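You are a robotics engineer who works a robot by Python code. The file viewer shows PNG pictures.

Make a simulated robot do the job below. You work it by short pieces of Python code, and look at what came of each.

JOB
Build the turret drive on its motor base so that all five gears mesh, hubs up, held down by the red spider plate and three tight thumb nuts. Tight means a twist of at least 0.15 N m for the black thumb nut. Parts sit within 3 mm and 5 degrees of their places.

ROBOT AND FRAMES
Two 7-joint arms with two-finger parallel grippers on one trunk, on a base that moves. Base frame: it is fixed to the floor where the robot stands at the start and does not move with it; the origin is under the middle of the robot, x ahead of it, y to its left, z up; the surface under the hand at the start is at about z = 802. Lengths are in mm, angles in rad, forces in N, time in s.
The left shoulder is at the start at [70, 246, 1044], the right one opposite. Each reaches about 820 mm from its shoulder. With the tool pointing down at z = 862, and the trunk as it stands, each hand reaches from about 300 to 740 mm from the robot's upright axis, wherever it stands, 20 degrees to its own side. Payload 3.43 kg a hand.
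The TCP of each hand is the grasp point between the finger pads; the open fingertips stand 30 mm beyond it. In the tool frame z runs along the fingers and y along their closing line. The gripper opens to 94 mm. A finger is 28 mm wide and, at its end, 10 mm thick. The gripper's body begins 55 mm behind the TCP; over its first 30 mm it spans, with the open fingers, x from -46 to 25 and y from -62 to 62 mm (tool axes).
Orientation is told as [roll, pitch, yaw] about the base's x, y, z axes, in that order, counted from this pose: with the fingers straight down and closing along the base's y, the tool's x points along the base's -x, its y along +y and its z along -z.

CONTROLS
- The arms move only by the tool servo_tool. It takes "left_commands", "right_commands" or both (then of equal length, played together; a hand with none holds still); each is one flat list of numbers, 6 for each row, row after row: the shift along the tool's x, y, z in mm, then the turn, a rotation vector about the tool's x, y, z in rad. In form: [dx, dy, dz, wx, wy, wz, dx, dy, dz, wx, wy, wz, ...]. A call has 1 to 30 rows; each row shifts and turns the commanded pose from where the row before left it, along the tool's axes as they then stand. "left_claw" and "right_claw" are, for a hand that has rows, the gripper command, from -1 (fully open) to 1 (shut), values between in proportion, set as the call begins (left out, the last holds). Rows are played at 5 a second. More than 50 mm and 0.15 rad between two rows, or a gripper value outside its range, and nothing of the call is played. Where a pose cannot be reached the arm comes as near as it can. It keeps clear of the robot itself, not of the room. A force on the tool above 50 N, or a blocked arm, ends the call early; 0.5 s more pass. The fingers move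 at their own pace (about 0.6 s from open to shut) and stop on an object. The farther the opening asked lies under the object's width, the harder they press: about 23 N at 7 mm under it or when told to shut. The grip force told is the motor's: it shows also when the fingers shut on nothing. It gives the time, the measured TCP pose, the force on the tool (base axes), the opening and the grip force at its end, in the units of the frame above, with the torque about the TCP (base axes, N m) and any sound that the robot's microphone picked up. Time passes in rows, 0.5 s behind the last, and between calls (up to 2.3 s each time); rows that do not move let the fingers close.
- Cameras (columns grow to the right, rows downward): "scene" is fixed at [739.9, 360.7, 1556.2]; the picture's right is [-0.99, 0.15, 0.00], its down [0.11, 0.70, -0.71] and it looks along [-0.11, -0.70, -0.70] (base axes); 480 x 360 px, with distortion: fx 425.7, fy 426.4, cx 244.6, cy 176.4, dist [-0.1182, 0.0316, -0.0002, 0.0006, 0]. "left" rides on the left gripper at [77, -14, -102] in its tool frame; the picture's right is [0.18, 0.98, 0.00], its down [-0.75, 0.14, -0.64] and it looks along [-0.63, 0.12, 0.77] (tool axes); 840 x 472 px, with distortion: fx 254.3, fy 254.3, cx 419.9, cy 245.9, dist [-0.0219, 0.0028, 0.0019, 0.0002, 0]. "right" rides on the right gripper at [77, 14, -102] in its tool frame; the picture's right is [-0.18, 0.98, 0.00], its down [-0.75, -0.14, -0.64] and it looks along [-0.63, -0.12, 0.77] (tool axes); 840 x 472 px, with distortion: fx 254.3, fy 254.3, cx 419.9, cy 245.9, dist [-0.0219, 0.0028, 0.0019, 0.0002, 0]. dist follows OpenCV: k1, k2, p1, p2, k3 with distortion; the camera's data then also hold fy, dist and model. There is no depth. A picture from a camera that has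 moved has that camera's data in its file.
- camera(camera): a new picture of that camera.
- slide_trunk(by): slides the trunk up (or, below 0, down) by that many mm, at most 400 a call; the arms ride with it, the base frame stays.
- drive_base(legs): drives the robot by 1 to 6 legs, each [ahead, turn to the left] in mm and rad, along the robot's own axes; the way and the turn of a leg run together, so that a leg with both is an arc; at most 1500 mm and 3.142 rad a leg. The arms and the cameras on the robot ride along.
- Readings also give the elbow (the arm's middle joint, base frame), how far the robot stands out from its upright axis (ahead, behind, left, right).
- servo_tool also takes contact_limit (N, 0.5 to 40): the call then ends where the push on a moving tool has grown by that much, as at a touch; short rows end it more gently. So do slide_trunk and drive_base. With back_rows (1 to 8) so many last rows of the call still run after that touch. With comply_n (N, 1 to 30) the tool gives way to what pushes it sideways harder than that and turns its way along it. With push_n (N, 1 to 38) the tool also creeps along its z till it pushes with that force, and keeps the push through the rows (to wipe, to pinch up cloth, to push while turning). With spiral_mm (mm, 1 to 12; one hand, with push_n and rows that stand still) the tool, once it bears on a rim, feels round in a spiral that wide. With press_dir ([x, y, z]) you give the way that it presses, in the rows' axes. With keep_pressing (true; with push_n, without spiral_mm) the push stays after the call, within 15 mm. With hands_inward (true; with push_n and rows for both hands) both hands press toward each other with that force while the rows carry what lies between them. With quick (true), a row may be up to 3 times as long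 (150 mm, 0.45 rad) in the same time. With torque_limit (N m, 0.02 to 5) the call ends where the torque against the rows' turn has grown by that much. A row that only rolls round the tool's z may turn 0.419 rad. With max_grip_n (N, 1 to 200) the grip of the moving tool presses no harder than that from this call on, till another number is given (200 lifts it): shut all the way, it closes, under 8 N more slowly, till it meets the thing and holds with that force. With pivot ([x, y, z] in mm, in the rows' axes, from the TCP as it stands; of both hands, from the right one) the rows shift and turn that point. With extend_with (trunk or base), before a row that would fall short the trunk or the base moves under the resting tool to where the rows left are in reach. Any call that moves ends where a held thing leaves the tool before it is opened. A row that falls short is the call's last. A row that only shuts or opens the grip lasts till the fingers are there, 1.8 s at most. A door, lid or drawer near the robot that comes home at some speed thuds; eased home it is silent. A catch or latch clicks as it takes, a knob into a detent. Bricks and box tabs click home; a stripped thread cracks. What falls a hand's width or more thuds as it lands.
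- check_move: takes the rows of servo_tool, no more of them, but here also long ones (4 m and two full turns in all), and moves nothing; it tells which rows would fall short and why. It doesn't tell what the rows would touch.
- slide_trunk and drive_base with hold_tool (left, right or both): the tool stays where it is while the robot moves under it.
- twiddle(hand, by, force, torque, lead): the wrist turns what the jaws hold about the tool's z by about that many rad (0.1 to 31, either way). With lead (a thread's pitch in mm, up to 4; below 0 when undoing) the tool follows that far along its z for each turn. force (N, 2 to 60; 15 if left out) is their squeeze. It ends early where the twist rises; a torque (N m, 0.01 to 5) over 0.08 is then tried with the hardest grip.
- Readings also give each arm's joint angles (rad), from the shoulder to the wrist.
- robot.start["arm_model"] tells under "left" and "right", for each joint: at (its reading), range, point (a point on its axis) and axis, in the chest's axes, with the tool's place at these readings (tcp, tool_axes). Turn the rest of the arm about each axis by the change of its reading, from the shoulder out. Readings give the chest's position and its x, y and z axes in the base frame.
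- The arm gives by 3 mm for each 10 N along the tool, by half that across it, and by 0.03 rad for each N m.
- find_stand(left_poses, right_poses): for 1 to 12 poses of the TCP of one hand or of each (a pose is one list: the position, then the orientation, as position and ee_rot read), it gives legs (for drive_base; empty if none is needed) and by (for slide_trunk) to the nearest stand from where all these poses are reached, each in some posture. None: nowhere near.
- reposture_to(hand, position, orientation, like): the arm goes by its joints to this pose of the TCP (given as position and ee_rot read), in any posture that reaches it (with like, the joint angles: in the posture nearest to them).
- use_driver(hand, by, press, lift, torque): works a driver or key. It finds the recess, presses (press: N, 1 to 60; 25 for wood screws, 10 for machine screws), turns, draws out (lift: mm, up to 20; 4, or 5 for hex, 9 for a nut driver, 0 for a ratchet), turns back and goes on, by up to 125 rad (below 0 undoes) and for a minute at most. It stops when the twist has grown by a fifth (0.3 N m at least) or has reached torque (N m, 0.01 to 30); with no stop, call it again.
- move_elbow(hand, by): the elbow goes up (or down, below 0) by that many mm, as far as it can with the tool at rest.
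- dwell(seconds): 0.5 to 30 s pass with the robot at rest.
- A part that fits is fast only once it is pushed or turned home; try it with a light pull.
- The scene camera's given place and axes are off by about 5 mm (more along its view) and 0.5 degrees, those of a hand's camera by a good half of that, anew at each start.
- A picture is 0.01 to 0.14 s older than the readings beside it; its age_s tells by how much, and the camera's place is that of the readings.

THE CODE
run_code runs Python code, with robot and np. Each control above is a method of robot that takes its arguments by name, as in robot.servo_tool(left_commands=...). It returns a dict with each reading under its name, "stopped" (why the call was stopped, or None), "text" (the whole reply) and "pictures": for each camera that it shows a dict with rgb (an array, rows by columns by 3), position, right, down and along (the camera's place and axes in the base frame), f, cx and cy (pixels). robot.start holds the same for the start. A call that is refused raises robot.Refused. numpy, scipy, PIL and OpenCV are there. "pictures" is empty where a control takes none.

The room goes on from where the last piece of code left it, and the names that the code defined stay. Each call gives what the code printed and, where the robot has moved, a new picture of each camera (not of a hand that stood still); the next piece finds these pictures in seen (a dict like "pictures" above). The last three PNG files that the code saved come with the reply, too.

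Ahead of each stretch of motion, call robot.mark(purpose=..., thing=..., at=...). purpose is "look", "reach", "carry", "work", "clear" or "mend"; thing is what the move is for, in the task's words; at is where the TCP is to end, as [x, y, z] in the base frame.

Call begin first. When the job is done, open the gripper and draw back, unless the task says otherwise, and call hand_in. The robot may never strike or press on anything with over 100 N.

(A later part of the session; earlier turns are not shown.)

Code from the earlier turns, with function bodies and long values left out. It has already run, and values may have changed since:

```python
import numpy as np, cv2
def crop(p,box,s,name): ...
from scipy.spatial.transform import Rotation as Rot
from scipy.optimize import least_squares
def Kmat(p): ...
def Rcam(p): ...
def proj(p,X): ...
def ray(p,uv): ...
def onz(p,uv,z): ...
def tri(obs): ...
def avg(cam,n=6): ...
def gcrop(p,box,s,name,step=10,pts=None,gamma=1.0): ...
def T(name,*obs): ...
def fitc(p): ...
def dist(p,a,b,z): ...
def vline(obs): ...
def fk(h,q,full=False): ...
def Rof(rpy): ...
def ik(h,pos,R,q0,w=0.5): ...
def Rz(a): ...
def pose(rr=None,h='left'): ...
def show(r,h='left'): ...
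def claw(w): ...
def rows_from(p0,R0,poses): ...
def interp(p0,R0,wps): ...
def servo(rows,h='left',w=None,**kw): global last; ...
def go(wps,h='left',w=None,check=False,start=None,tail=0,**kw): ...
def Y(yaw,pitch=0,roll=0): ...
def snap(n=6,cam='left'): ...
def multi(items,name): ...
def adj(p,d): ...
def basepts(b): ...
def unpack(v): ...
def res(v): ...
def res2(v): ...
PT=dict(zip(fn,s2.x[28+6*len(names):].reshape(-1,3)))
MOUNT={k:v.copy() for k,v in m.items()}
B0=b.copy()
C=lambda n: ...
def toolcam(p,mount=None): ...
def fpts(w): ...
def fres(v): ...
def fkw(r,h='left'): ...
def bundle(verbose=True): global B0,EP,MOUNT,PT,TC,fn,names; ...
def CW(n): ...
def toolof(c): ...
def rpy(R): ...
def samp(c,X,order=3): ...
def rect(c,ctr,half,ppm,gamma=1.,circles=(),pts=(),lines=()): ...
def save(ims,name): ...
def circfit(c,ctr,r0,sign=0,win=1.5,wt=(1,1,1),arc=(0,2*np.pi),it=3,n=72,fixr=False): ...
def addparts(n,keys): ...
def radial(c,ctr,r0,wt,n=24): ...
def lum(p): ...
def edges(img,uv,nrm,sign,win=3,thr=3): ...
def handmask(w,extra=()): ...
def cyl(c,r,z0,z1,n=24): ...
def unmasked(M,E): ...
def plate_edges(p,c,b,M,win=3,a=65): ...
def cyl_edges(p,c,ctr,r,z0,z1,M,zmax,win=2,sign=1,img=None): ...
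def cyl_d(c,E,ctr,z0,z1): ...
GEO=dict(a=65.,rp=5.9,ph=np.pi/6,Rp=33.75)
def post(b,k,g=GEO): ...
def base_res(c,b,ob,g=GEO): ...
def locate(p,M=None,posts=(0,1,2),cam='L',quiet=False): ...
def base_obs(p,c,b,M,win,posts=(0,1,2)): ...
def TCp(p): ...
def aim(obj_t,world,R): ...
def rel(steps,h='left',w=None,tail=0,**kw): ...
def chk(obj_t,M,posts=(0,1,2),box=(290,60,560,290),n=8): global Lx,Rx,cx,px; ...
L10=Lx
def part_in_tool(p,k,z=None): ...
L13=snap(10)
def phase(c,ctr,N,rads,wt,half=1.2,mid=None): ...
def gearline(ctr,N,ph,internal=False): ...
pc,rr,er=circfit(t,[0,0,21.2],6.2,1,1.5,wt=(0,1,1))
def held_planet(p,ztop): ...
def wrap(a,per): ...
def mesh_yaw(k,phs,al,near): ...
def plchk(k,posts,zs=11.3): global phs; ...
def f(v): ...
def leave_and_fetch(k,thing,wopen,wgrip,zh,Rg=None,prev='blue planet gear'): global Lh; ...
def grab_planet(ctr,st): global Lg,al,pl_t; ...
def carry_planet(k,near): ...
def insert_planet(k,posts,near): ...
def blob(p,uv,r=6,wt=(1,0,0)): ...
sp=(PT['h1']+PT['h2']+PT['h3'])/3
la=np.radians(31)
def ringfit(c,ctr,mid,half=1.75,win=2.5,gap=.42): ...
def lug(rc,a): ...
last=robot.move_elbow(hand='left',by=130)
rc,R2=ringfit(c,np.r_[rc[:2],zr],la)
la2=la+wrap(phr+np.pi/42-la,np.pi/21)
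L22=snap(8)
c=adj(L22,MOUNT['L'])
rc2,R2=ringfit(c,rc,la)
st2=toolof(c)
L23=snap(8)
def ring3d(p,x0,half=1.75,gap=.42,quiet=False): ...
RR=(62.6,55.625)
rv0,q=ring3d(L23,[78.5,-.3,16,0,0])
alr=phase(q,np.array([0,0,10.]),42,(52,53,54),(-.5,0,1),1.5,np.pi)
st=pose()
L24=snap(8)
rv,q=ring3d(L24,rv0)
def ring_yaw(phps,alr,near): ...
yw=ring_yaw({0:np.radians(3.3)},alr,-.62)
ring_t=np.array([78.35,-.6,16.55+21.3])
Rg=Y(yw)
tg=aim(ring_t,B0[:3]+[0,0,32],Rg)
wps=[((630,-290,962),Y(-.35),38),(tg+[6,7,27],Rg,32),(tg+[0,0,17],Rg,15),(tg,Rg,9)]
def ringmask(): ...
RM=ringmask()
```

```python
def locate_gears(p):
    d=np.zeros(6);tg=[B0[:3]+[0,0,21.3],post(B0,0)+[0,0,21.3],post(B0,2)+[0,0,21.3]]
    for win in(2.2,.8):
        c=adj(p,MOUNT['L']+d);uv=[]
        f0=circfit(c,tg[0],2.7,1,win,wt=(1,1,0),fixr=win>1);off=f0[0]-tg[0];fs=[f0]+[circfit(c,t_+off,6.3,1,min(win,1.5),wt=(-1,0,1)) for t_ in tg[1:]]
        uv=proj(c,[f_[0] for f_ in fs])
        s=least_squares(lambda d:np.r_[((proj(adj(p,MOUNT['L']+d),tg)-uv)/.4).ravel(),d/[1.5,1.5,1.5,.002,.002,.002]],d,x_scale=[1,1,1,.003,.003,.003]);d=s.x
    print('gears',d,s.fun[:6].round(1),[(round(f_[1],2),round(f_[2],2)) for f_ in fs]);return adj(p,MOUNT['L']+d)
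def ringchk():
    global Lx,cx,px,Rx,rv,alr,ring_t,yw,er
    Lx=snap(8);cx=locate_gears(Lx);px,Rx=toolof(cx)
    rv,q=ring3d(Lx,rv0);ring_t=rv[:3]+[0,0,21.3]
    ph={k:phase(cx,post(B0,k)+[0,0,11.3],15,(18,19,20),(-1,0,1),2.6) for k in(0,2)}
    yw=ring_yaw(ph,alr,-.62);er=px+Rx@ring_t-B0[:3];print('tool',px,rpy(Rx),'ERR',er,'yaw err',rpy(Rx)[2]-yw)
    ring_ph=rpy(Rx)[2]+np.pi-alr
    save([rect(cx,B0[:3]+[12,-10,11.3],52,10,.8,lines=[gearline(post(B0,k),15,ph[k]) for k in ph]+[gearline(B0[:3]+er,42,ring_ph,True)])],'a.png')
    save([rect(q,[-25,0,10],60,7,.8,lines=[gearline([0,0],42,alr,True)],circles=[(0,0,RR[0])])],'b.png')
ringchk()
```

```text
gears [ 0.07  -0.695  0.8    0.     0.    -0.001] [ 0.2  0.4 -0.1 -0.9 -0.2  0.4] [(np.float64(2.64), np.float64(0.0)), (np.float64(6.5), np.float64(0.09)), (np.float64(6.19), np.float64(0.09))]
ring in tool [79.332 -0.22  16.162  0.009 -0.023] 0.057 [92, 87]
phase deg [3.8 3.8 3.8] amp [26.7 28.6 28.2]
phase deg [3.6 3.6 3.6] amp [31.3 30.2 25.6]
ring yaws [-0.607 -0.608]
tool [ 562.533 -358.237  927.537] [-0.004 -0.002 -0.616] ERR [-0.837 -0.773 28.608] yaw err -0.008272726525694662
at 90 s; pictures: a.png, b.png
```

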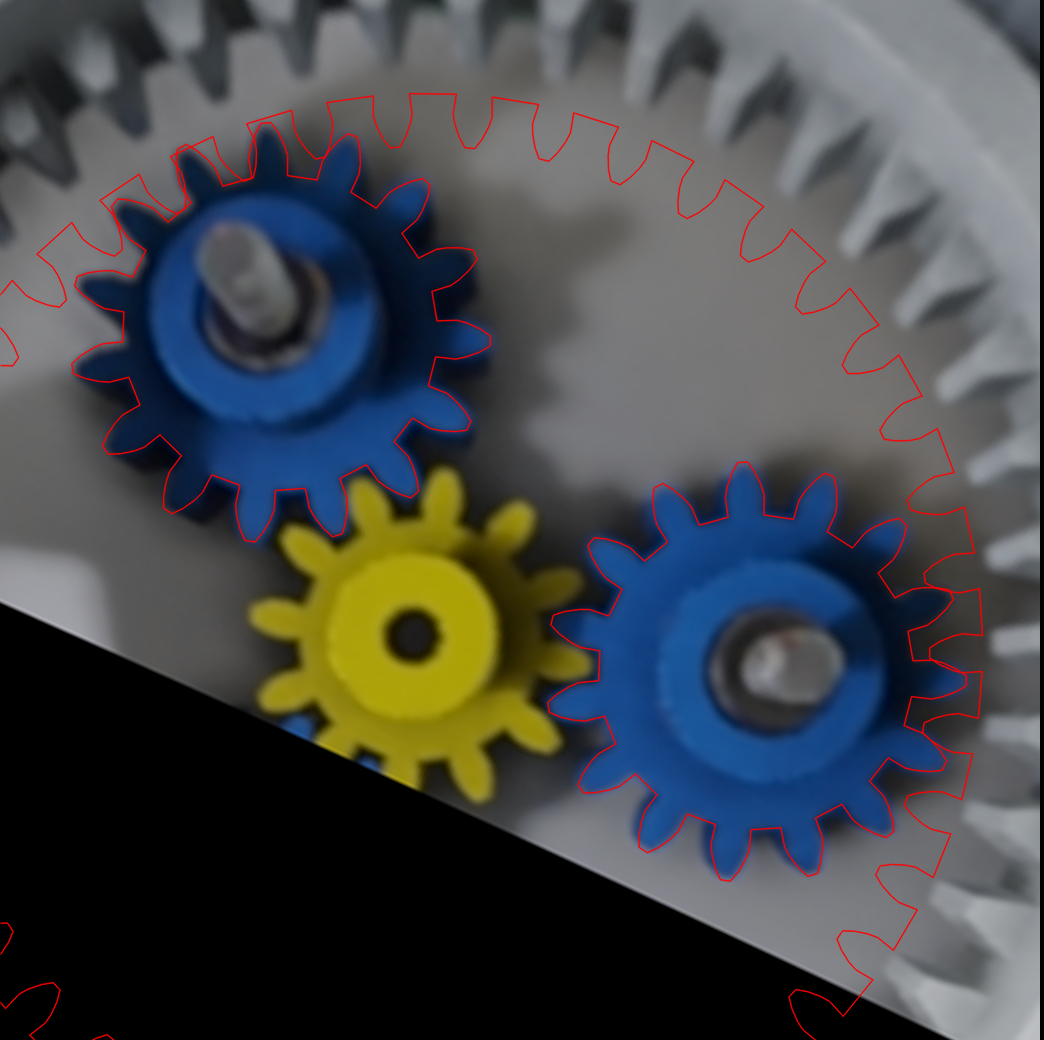

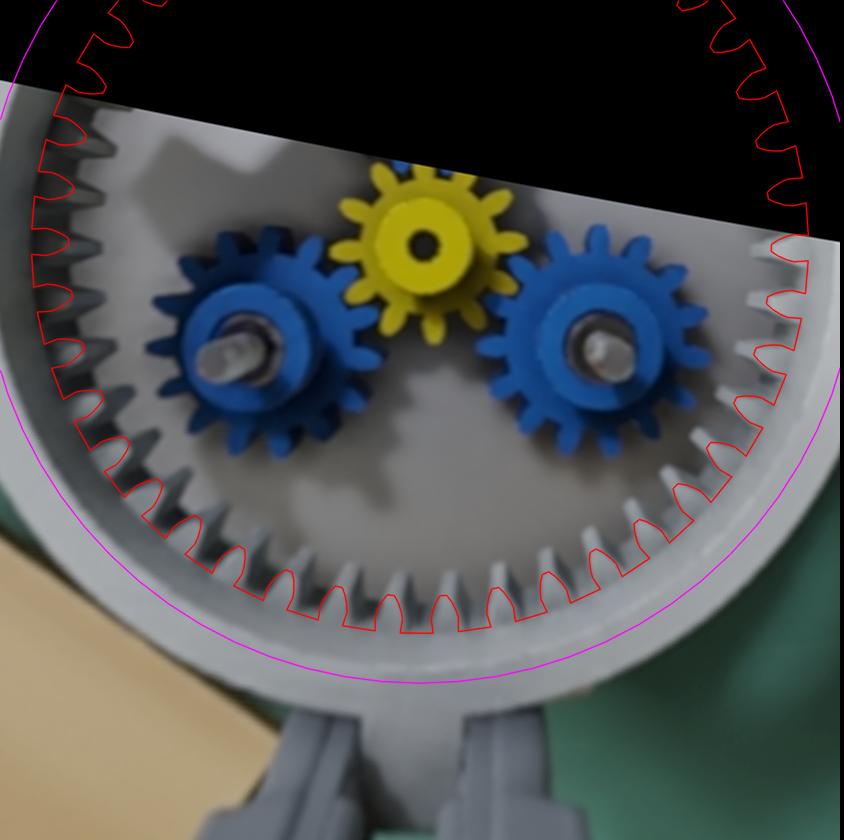

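```python
L25=Lx
def outer_prof(p,v):
    t=TCp(p);R=Rot.from_rotvec([v[3],v[4],0]).as_matrix();q=dict(t);q['position']=R.T@(t['position']-v[:3]);q['right'],q['down'],q['along']=Rcam(t)@R
    out=[]
    for r0 in RR:
        o=[]
        for a in(-1.7,-1.4,-1.1,-.8,-.5,-.25,.25,.5,.8,1.1,1.4):
            th=np.pi+a+np.linspace(-.1,.1,15);rr=r0+np.arange(-1.2,1.21,.03)
            X=np.stack([np.outer(np.cos(th),rr),np.outer(np.sin(th),rr),np.zeros((len(th),len(rr)))],-1)
            g=(np.linalg.norm(np.gradient(samp(q,X.reshape(-1,3)).reshape(len(th),len(rr),3),axis=1),axis=2)**2).mean(0);o.append(rr[g.argmax()]-r0)
        out.append(np.round(o,2))
    return out
for p in(L23,L24,L25): print(*outer_prof(p,rv0))
```

```text
[-0.09  0.    0.03  0.   -0.09  0.18  0.09  0.03  0.   -0.03 -0.06] [ 0.06  0.03 -0.03  0.03 -0.09  0.33 -0.15 -0.03  0.06 -0.03  0.  ]
[ 0.09  0.    0.   -0.12 -0.12  0.06 -0.09 -0.21 -0.12  0.06 -0.21] [ 0.21  0.18  0.   -0.03 -0.06 -0.15 -0.24 -0.12 -0.15 -0.12 -0.06]
[ 0.15  0.09  0.09  0.06 -0.03  0.03 -0.06  0.03  0.06  0.06  0.03] [ 0.3   0.12  0.03  0.03 -0.03 -0.06  0.63  0.69 -0.24 -0.18 -0.12]
at 90 s; pictures: none, as the robot has not moved
```

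```python
ring_t=np.array([78.45,-.65,37.9])
def ringchk():
    global Lx,cx,px,Rx,yw,er
    Lx=snap(8);cx=locate_gears(Lx);px,Rx=toolof(cx)
    print(outer_prof(Lx,rv0)[0])
    ph={k:phase(cx,post(B0,k)+[0,0,11.3],15,(18,19,20),(-1,0,1),2.2) for k in(0,2)}
    yw=ring_yaw(ph,alr,-.62);er=px+Rx@ring_t-B0[:3];print('tool',px,rpy(Rx),'ERR',er,'yaw err',rpy(Rx)[2]-yw)
    ring_ph=rpy(Rx)[2]+np.pi-alr
    save([rect(cx,B0[:3]+[12,-10,11.3],52,10,.8,lines=[gearline(B0[:3]+er,42,ring_ph,True)])],'a.png')
def ring_corr():
    dy=yw-rpy(Rx)[2];e=px+Rz(dy)@Rx@ring_t-B0[:3];return e,dy
e,dy=ring_corr();print(e,dy)
robot.mark(purpose='carry',thing='grey ring gear',at=[563,-357,900])
rel([((-e[0],-e[1],-5),dy,2),((0,0,14.5+5-e[2]),0,3)],contact_limit=3,tail=1)
ringchk()
```

```text
[-0.733 -2.17  28.174] 0.008272726525694662
t 91.7 pos [562.8, -356.3, 914.8] rot [0.002, 0.007, -0.609] F [1.0, 0.0, -1.0] T [-0.02, -0.07, -0.03] w 13.6 g 22.6 stop None
   | left joints allow a turn about the tool's z of: [5.411, -2.443]
gears [-1.204 -1.36   1.253  0.     0.    -0.001] [ 0.2  0.2 -0.3 -0.7 -0.   0.4] [(np.float64(2.67), np.float64(0.01)), (np.float64(6.46), np.float64(0.08)), (np.float64(6.24), np.float64(0.09))]
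[ 0.15  0.12  0.12  0.06  0.06  0.   -0.09  0.    0.03  0.06  0.03]
phase deg [4.1 4.1 4.1] amp [30.8 33.3 33.4]
phase deg [3.4 3.4 3.5] amp [34.5 33.1 28.2]
ring yaws [-0.605 -0.61 ]
tool [ 562.573 -355.171  913.887] [ 0.     0.008 -0.607] ERR [-0.927  1.196 15.28 ] yaw err 0.000623006660143699
at 92 s; pictures: scene, left, a.png
```

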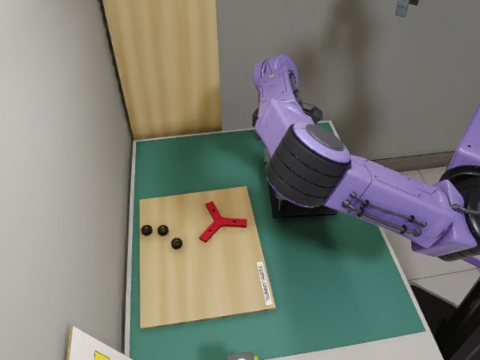

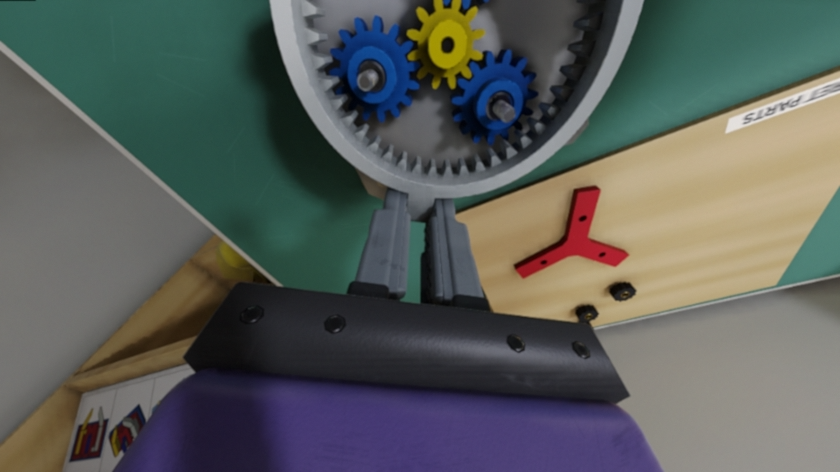

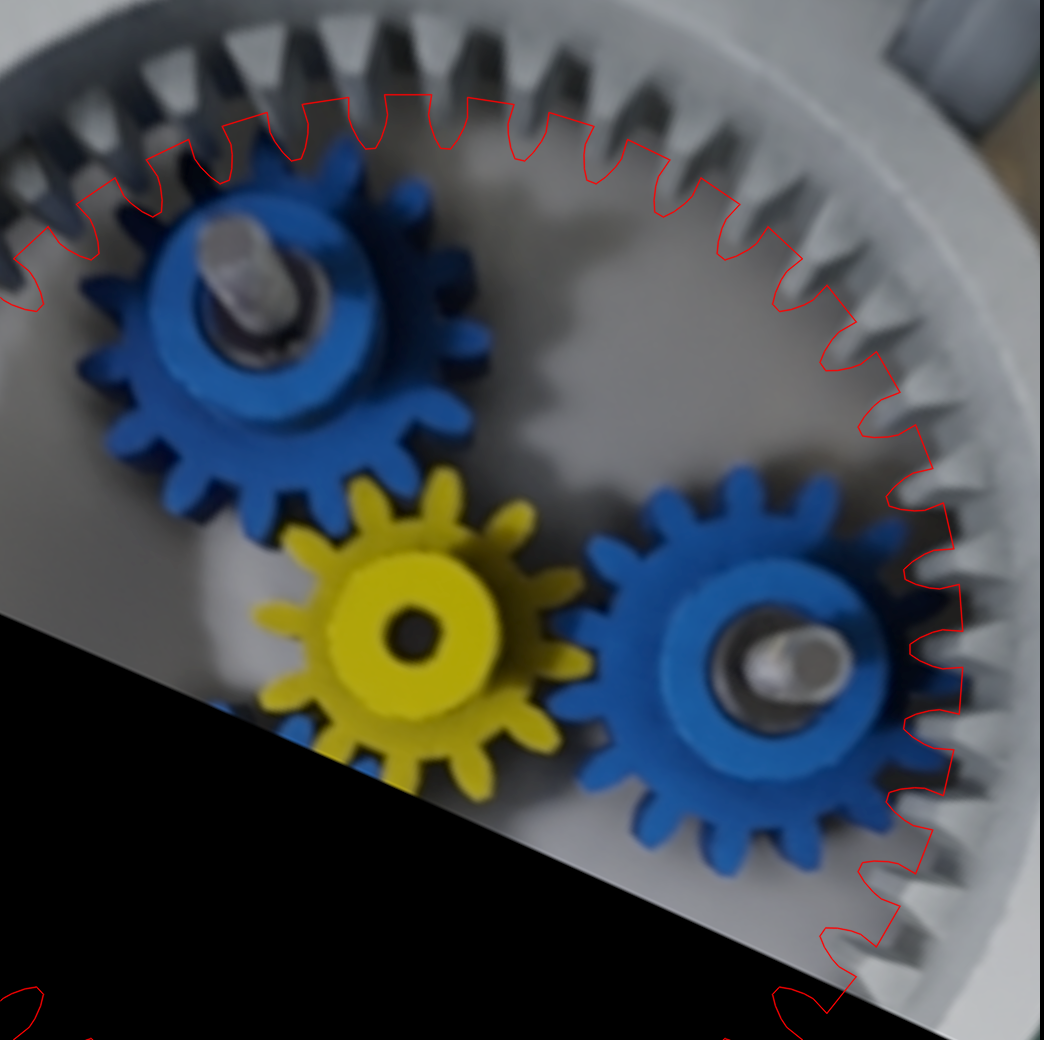

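```python
e,dy=ring_corr()
rel([((-e[0],-e[1],-2),0,2)],contact_limit=3,tail=1)
ringchk()
e,dy=ring_corr()
if np.hypot(*e[:2])<.9:
    rel([((-e[0]*.8,-e[1]*.8,-.6),0,1),((0,0,-4),0,5),((0,0,4.6-e[2]),0,6)],contact_limit=3)
    ringchk()
```

```text
t 92.5 pos [564.9, -356.2, 914.9] rot [0.004, 0.007, -0.609] F [-0.3, -0.5, -1.5] T [0.0, -0.05, -0.02] w 13.6 g 23.0 stop None
   | left joints allow a turn about the tool's z of: [5.411, -2.443]
gears [-0.455 -0.408  1.482 -0.     0.    -0.001] [ 0.3  0.4 -0.1 -0.9 -0.2  0.4] [(np.float64(2.66), np.float64(0.02)), (np.float64(6.46), np.float64(0.09)), (np.float64(6.24), np.float64(0.08))]
[ 0.15  0.12  0.12  0.06  0.06  0.   -0.06  0.    0.06  0.03  0.03]
phase deg [4.1 4.  4. ] amp [31.7 34.  33.8]
phase deg [3.5 3.5 3.5] amp [35.  34.1 29.3]
ring yaws [-0.606 -0.609]
tool [ 563.875 -356.732  911.601] [-0.     0.009 -0.608] ERR [ 0.374 -0.274 13.101] yaw err -0.0009015492832624705
t 95.4 pos [563.9, -355.6, 902.4] rot [0.004, 0.007, -0.609] F [0.3, 0.6, -0.6] T [-0.08, -0.07, 0.03] w 13.6 g 23.2 stop None
   | left joints allow a turn about the tool's z of: [5.411, -2.443]
gears [-0.255 -0.86   0.187  0.     0.    -0.   ] [ 0.   0.2  0.1 -0.5 -0.1  0.2] [(np.float64(2.65), np.float64(0.01)), (np.float64(6.41), np.float64(0.1)), (np.float64(6.3), np.float64(0.0))]
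[ 0.21  0.09  0.09  0.09  0.03  0.   -0.06 -0.06  0.03  0.   -0.06]
phase deg [4.  3.9 3.9] amp [34.6 36.8 36.8]
phase deg [3.4 3.5 3.5] amp [38.4 36.7 31.4]
ring yaws [-0.606 -0.609]
tool [ 563.817 -356.065  899.476] [ 0.002  0.009 -0.606] ERR [0.268 0.29  0.94 ] yaw err 0.001961711602982863
at 95 s; pictures: scene, left, a.png
```

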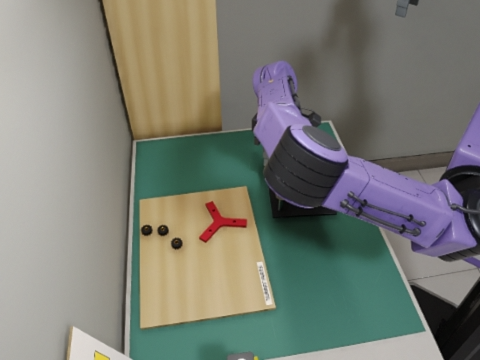

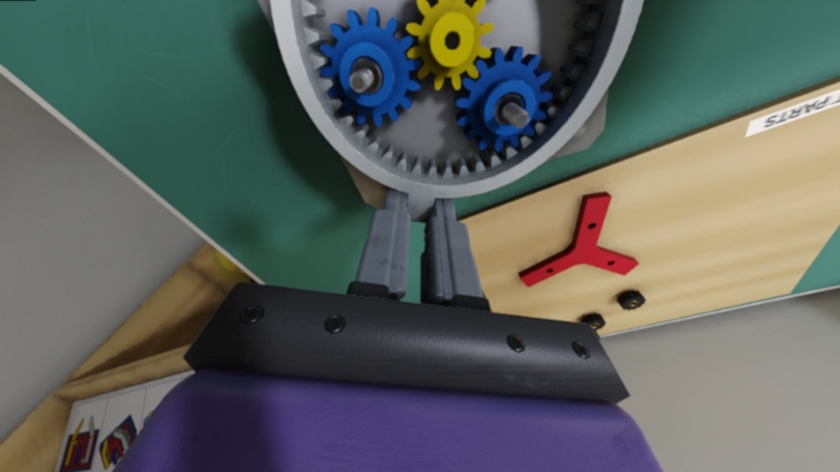

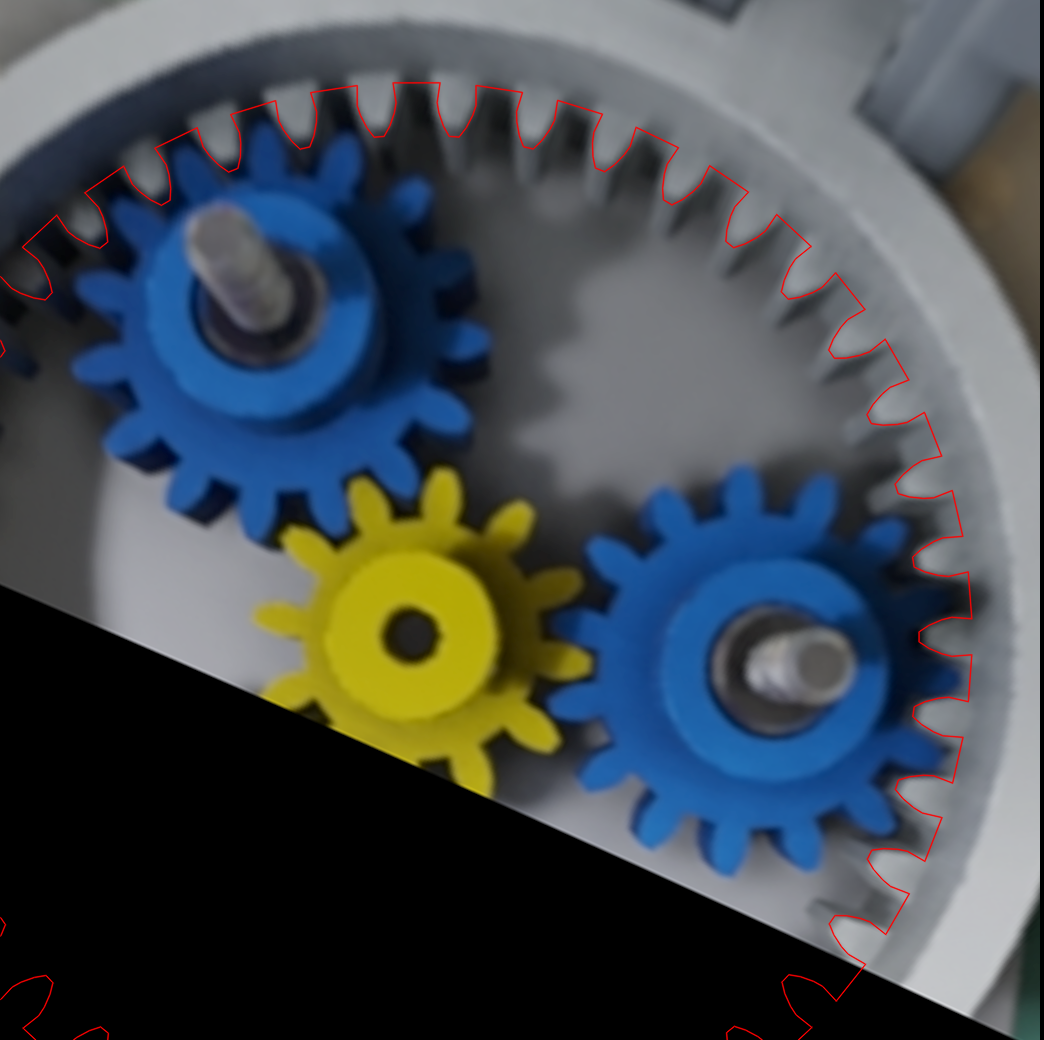

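```python
rel([((0,0,-1.8),0,2)],contact_limit=3)
robot.mark(purpose='clear',thing='grey ring gear',at=[567,-358,945])
p,R=pose()
rel([((0,0,0),0,1),((.5,-.4,1),0,1),((4,-3,44),0,2)],w=24)
L26=snap(8);c26=locate_gears(L26)
rcf,R2=ringfit(c26,B0[:3]+[0,0,21.3],-.6,half=2.,win=1.5);print(rcf-B0[:3])
save([rect(c26,B0[:3]+[0,0,11.3],80,6,.8)],'b.png')
SP=sp.copy();sa=np.radians(-73.3)
st=toolof(c26);tg=SP+Rz(sa)@[28,0,44]
wps=[((625,-325,935),Y(-.85),35),(tg+[-8,-4,18],Y(sa),30),(tg,Y(sa),10)]
go(wps,start=st,check=True)
robot.mark(purpose='reach',thing='red spider plate',at=tg.round().tolist())
go(wps,start=st,w=24,tail=1);print(last['left_elbow'],last['left_joint angles'])
L27=snap(10);c=adj(L27,MOUNT['L']);st=toolof(c);print(st[0],rpy(st[1]))
hs=[circfit(c,PT[k],3.3,1,2.5,wt=(1,-1,0),it=4) for k in('h2','h3','h1')];print(hs)
save([rect(c,SP,70,7,.8,circles=[(*h[0][:2],h[1]) for h in hs])],'a.png')
```

```text
t 96.1 pos [564.5, -356.0, 900.9] rot [0.004, 0.007, -0.609] F [1.1, 0.4, 0.9] T [-0.05, -0.08, 0.0] w 13.6 g 22.4 stop None
   | left joints allow a turn about the tool's z of: [5.411, -2.443]
t 97.8 pos [569.5, -358.8, 942.6] rot [0.004, 0.007, -0.609] F [0.0, 0.0, -0.1] T [-0.01, 0.0, -0.03] w 24.3 g 0.1 stop None
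   | left joints allow a turn about the tool's z of: [5.411, -2.443]
gears [-0.39  -1.154  1.346  0.     0.    -0.001] [ 0.1  0.2 -0.3 -0.7  0.2  0.3] [(np.float64(2.61), np.float64(0.08)), (np.float64(6.45), np.float64(0.1)), (np.float64(6.23), np.float64(0.09))]
ring [ 498.368 -311.497  882.606] [62.539 55.494] 0.052 64 65
[-0.099  0.479 21.3  ]
9 every row is in reach
t 100.2 pos [711.3, -271.5, 865.7] rot [0.002, -0.008, -1.277] F [0.8, -0.3, 0.7] T [0.02, 0.0, 0.03] w 24.3 g 0.0 stop None
   | left joints allow a turn about the tool's z of: [3.84, -3.665]
[618.9, 50.6, 1103.1] [1.969, 0.97, 1.086, 1.649, -0.853, -1.677, 0.616]
[ 709.399 -271.636  864.556] [ 0.002 -0.009 -1.276]
[(array([ 711.94 , -277.691,  818.429]), np.float64(3.2288421069464124), np.float64(0.10927667072787672)), (array([ 725.481, -220.59 ,  818.529]), np.float64(3.3680868855507273), np.float64(0.003769187520284545)), (array([ 669.431, -237.33 ,  818.517]), np.float64(3.275677649311182), np.float64(0.049994457399536785))]
at 100 s; pictures: scene, left, b.png, a.png
```

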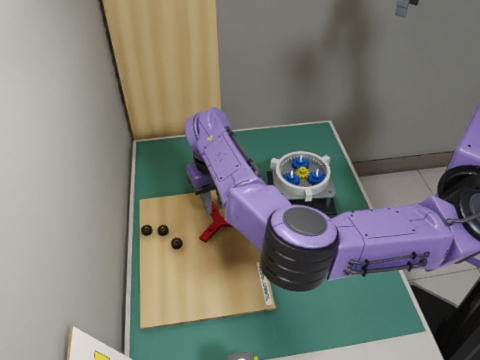

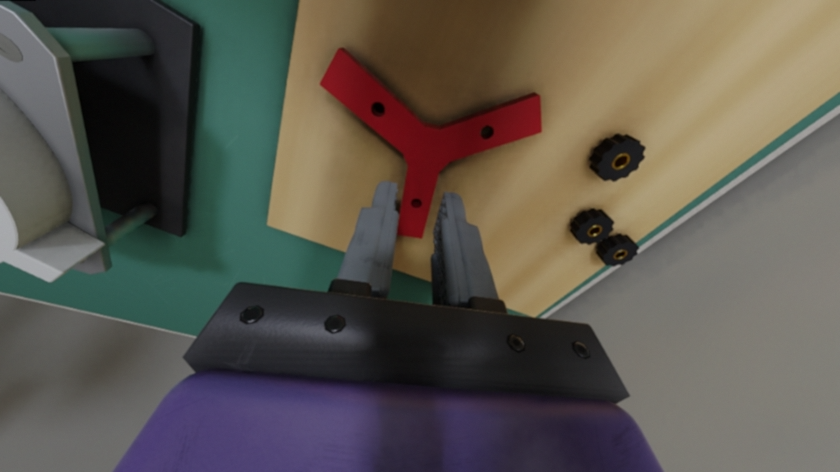

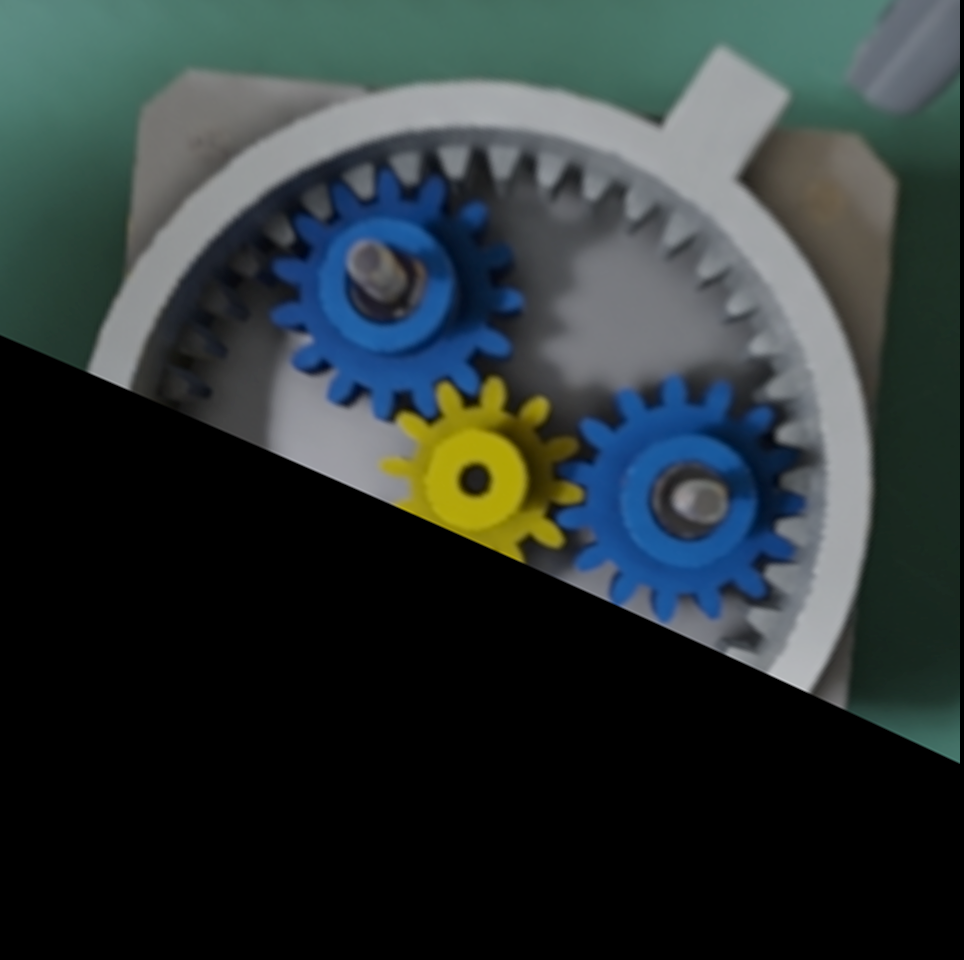

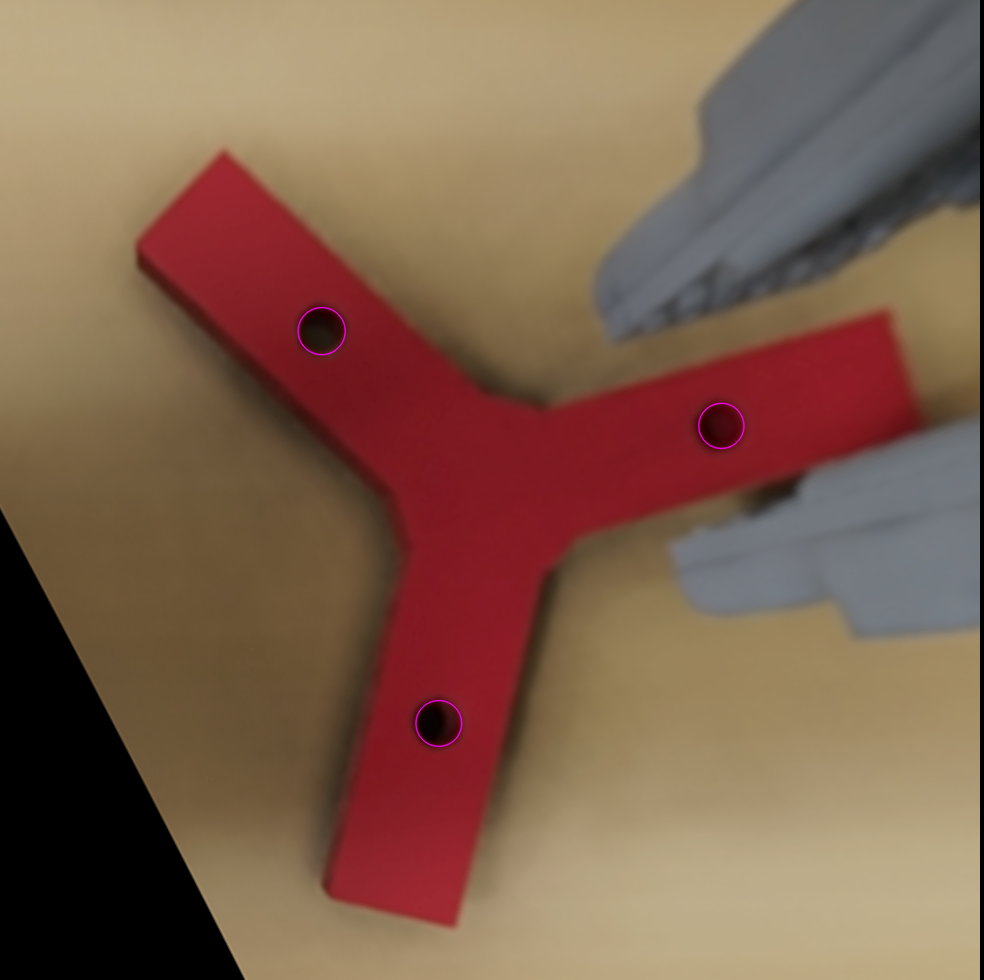

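```python
c13=adj(L13,MOUNT['L'])
def height_of(c,top,bot,ztop):
    X=onz(c,top,ztop);zs=np.arange(ztop-30,ztop,.05);d=[np.linalg.norm(proj(c,[X[0],X[1],z])[0]-bot) for z in zs];return X,ztop-zs[np.argmin(d)],min(d)
print(height_of(c13,(646,127.3),(635.3,122.8),818.5))
multi([(L13,(590,20,710,140),5,dict(gamma=.55)),(L27,(460,80,560,170),6,dict(gamma=.55))],'a.png')
multi([(L10,(480,270,560,330),8,dict(gamma=.55)),(L25,(505,165,640,280),5,dict(gamma=.55))],'b.png')
gcrop(L27,(560,120,660,280),7,'c.png',gamma=.5)
```

```text
(array([ 751.838, -206.239,  818.5  ]), np.float64(8.200000000019827), np.float64(0.05735649763620395))
at 100 s; pictures: a.png, b.png, c.png
```

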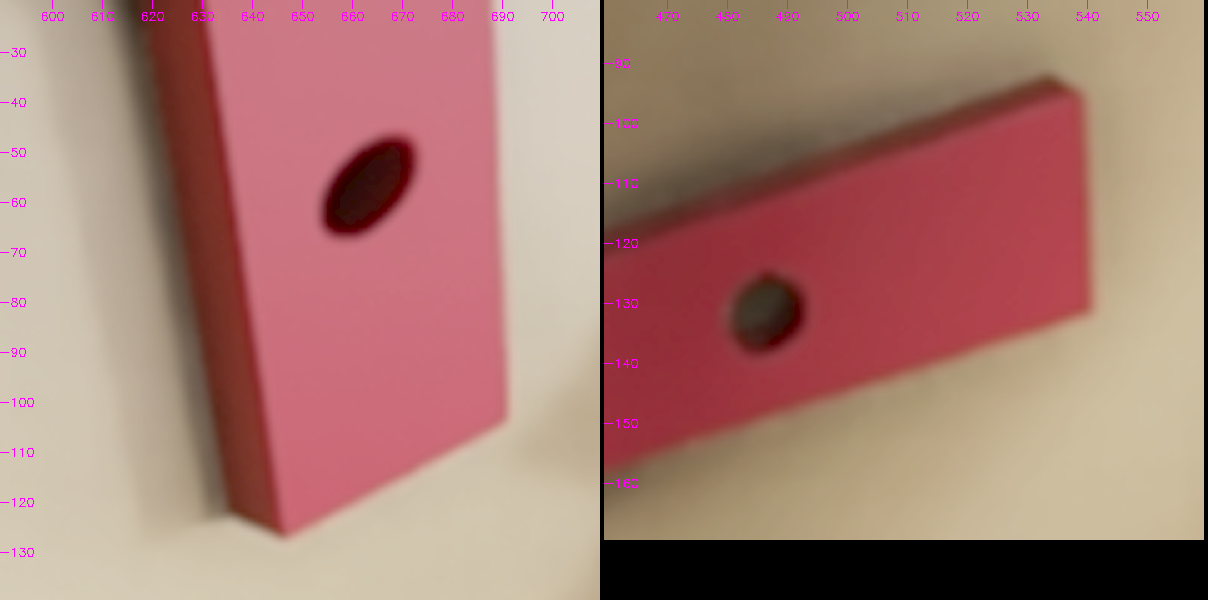

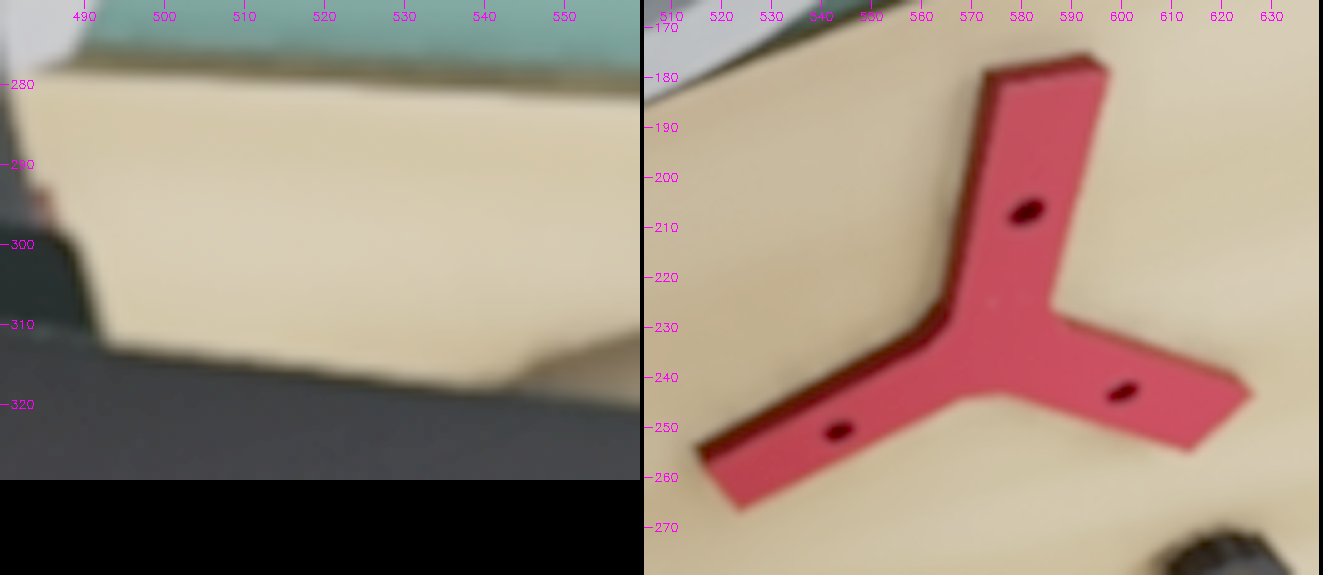

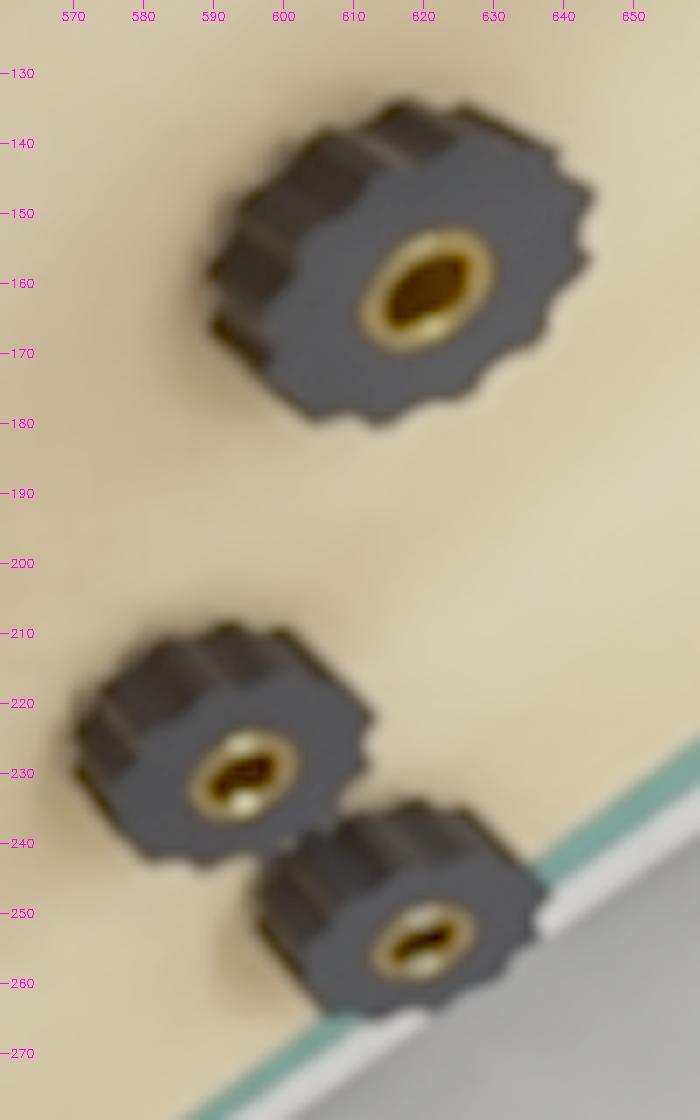

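```python
H=np.array([h[0] for h in hs]);SP=H.mean(0)
sa=np.mean([wrap(np.arctan2(*(h-SP)[1::-1])-sa,2*np.pi/3) for h in H])+sa;print(SP,sa)
Rg=Y(sa,-.003);tg=SP+Rz(sa)@[28,0,23.6]
go([(tg+[0,0,12],Rg,5),(tg+[0,0,3],Rg,4.5),(tg,Rg,1.5)],start=st,contact_limit=3)
servo([0]*12,w=0)
L28=snap(10)
def spider_in_tool(p,v0):
    t=TCp(p);v=np.array(v0,float)
    mdl=lambda v:np.array([[v[0]+33.75*np.cos(v[3]+a),v[1]+33.75*np.sin(v[3]+a),v[2]] for a in(np.pi,np.pi/3,-np.pi/3)])
    for win in(2.3,.8):
        fs=[circfit(t,h,3.35,1,win,wt=(1,-1,0),it=3) for h in mdl(v)];uv=proj(t,[f_[0] for f_ in fs])
        s=least_squares(lambda v:(proj(t,mdl(v))-uv).ravel(),v);v=s.x
    print('spider',v,s.fun.round(2),[(round(f_[1],2),round(f_[2],2)) for f_ in fs])
    save([rect(t,v[:3],55,8,.7,circles=[(h[0],h[1],3.4) for h in mdl(v)])],'b.png');return v
sv=spider_in_tool(L28,[28,-.3,24,0]);print(toolof(adj(L28,MOUNT['L']))[0])
```

```text
[ 702.284 -245.203  818.492] -1.2812310667350661
t 102.0 pos [710.5, -272.3, 842.4] rot [-0.002, 0.005, -1.285] F [0.7, 1.6, -1.0] T [-0.06, -0.03, -0.02] w 24.3 g 0.0 stop None
   | left joints allow a turn about the tool's z of: [3.665, -3.665]
t 102.8 pos [710.6, -271.8, 842.1] rot [-0.002, 0.007, -1.285] F [0.0, -1.0, 0.3] T [0.06, -0.02, 0.0] w 18.3 g 23.2 stop None
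   | left_mean force: [0.05, -0.08, 0.32]
   | right_mean force: [-0.03, -0.15, 0.05]
   | left joints allow a turn about the tool's z of: [3.665, -3.665]
spider [28.76  -0.159 23.259  0.004] [ 0.14  0.21 -0.18 -0.    0.06 -0.16] [(np.float64(3.34), np.float64(0.19)), (np.float64(3.39), np.float64(0.09)), (np.float64(3.34), np.float64(0.1))]
[ 711.054 -273.024  840.451]
at 103 s; pictures: scene, left, b.png
```

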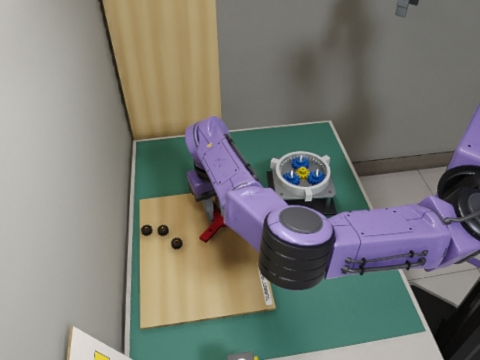

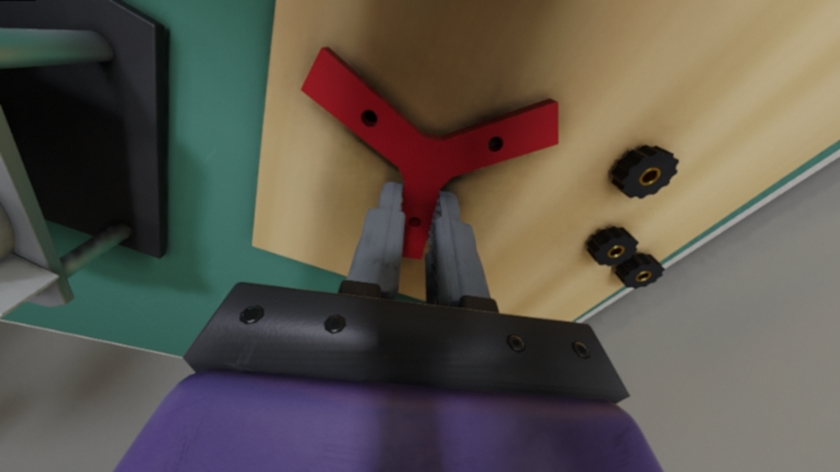

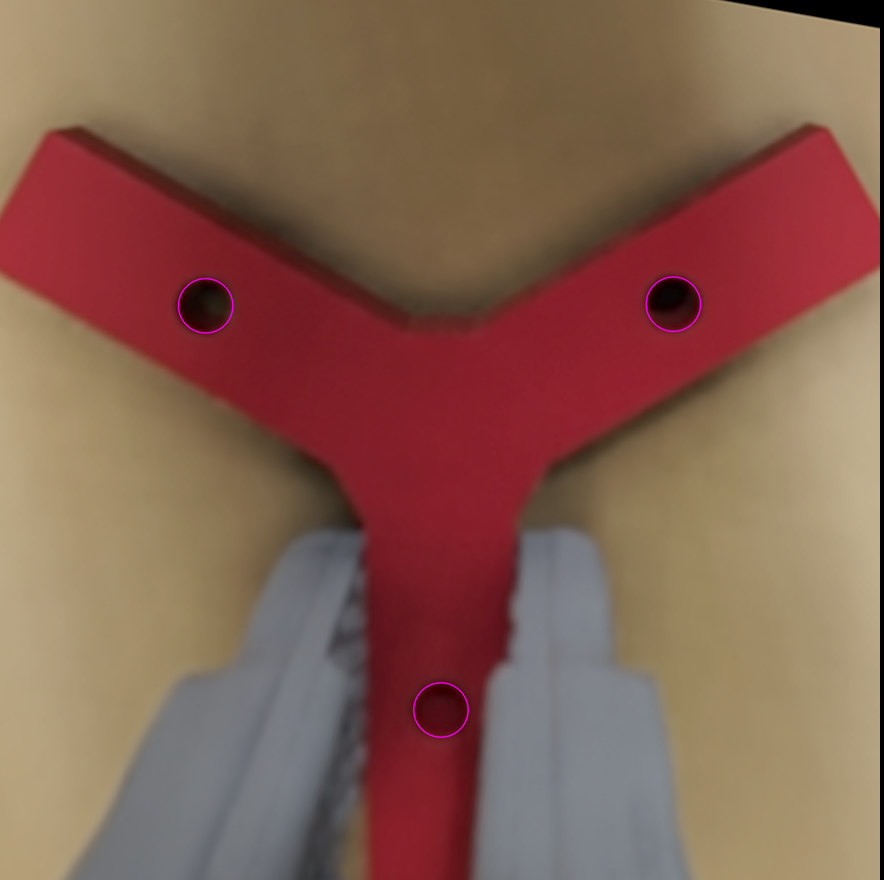

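```python
sp_t=sv[:3]+[0,0,8]
ysp=B0[3]+GEO['ph']-2*np.pi/3+sv[3];Rg=Y(ysp);tg=aim(sp_t,B0[:3]+[0,0,38+28],Rg);print(tg,ysp)
p,R=pose();st=(p,Y(sa))
wps=[(p+[0,0,25],Y(sa),13),(p+[-20,-8,85],Y(sa-.08),35),((600,-310,962),Y(-1.5),35),(tg+[8,3,3],Rg,33),(tg,Rg,10)]
go(wps,start=st,check=True)
robot.mark(purpose='carry',thing='red spider plate',at=(tg-[0,0,44]).round().tolist())
go(wps,start=st,tail=2);print(last['left_elbow'],last['left_joint angles'])
L29=snap(12);sv2=spider_in_tool(L29,sv)
c=adj(L29,MOUNT['L'])
gcrop(L29,(280,20,580,260),4.5,'a.png',pts=proj(c,[post(B0,k)+[0,0,38] for k in range(3)]),gamma=.7)
```

```text
[ 495.976 -340.629  958.565] -1.663059713953792
12 every row is in reach
t 105.7 pos [497.5, -341.7, 960.6] rot [-0.002, 0.005, -1.662] F [-0.1, -1.1, -0.4] T [-0.01, -0.03, 0.02] w 18.3 g 22.9 stop None
   | left_mean force: [-0.51, -0.04, -0.43]
   | right_mean force: [0.45, -0.08, -0.09]
   | left joints allow a turn about the tool's z of: [4.712, -3.316]
[593.6, -22.8, 1173.8] [2.161, 0.661, 1.237, 1.936, -0.576, -1.768, 0.829]
spider [28.864 -0.139 23.25   0.003] [-0.14 -0.03  0.08 -0.07  0.04  0.09] [(np.float64(3.5), np.float64(0.13)), (np.float64(3.44), np.float64(0.1)), (np.float64(3.39), np.float64(0.0))]
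at 106 s; pictures: scene, left, b.png, a.png
```

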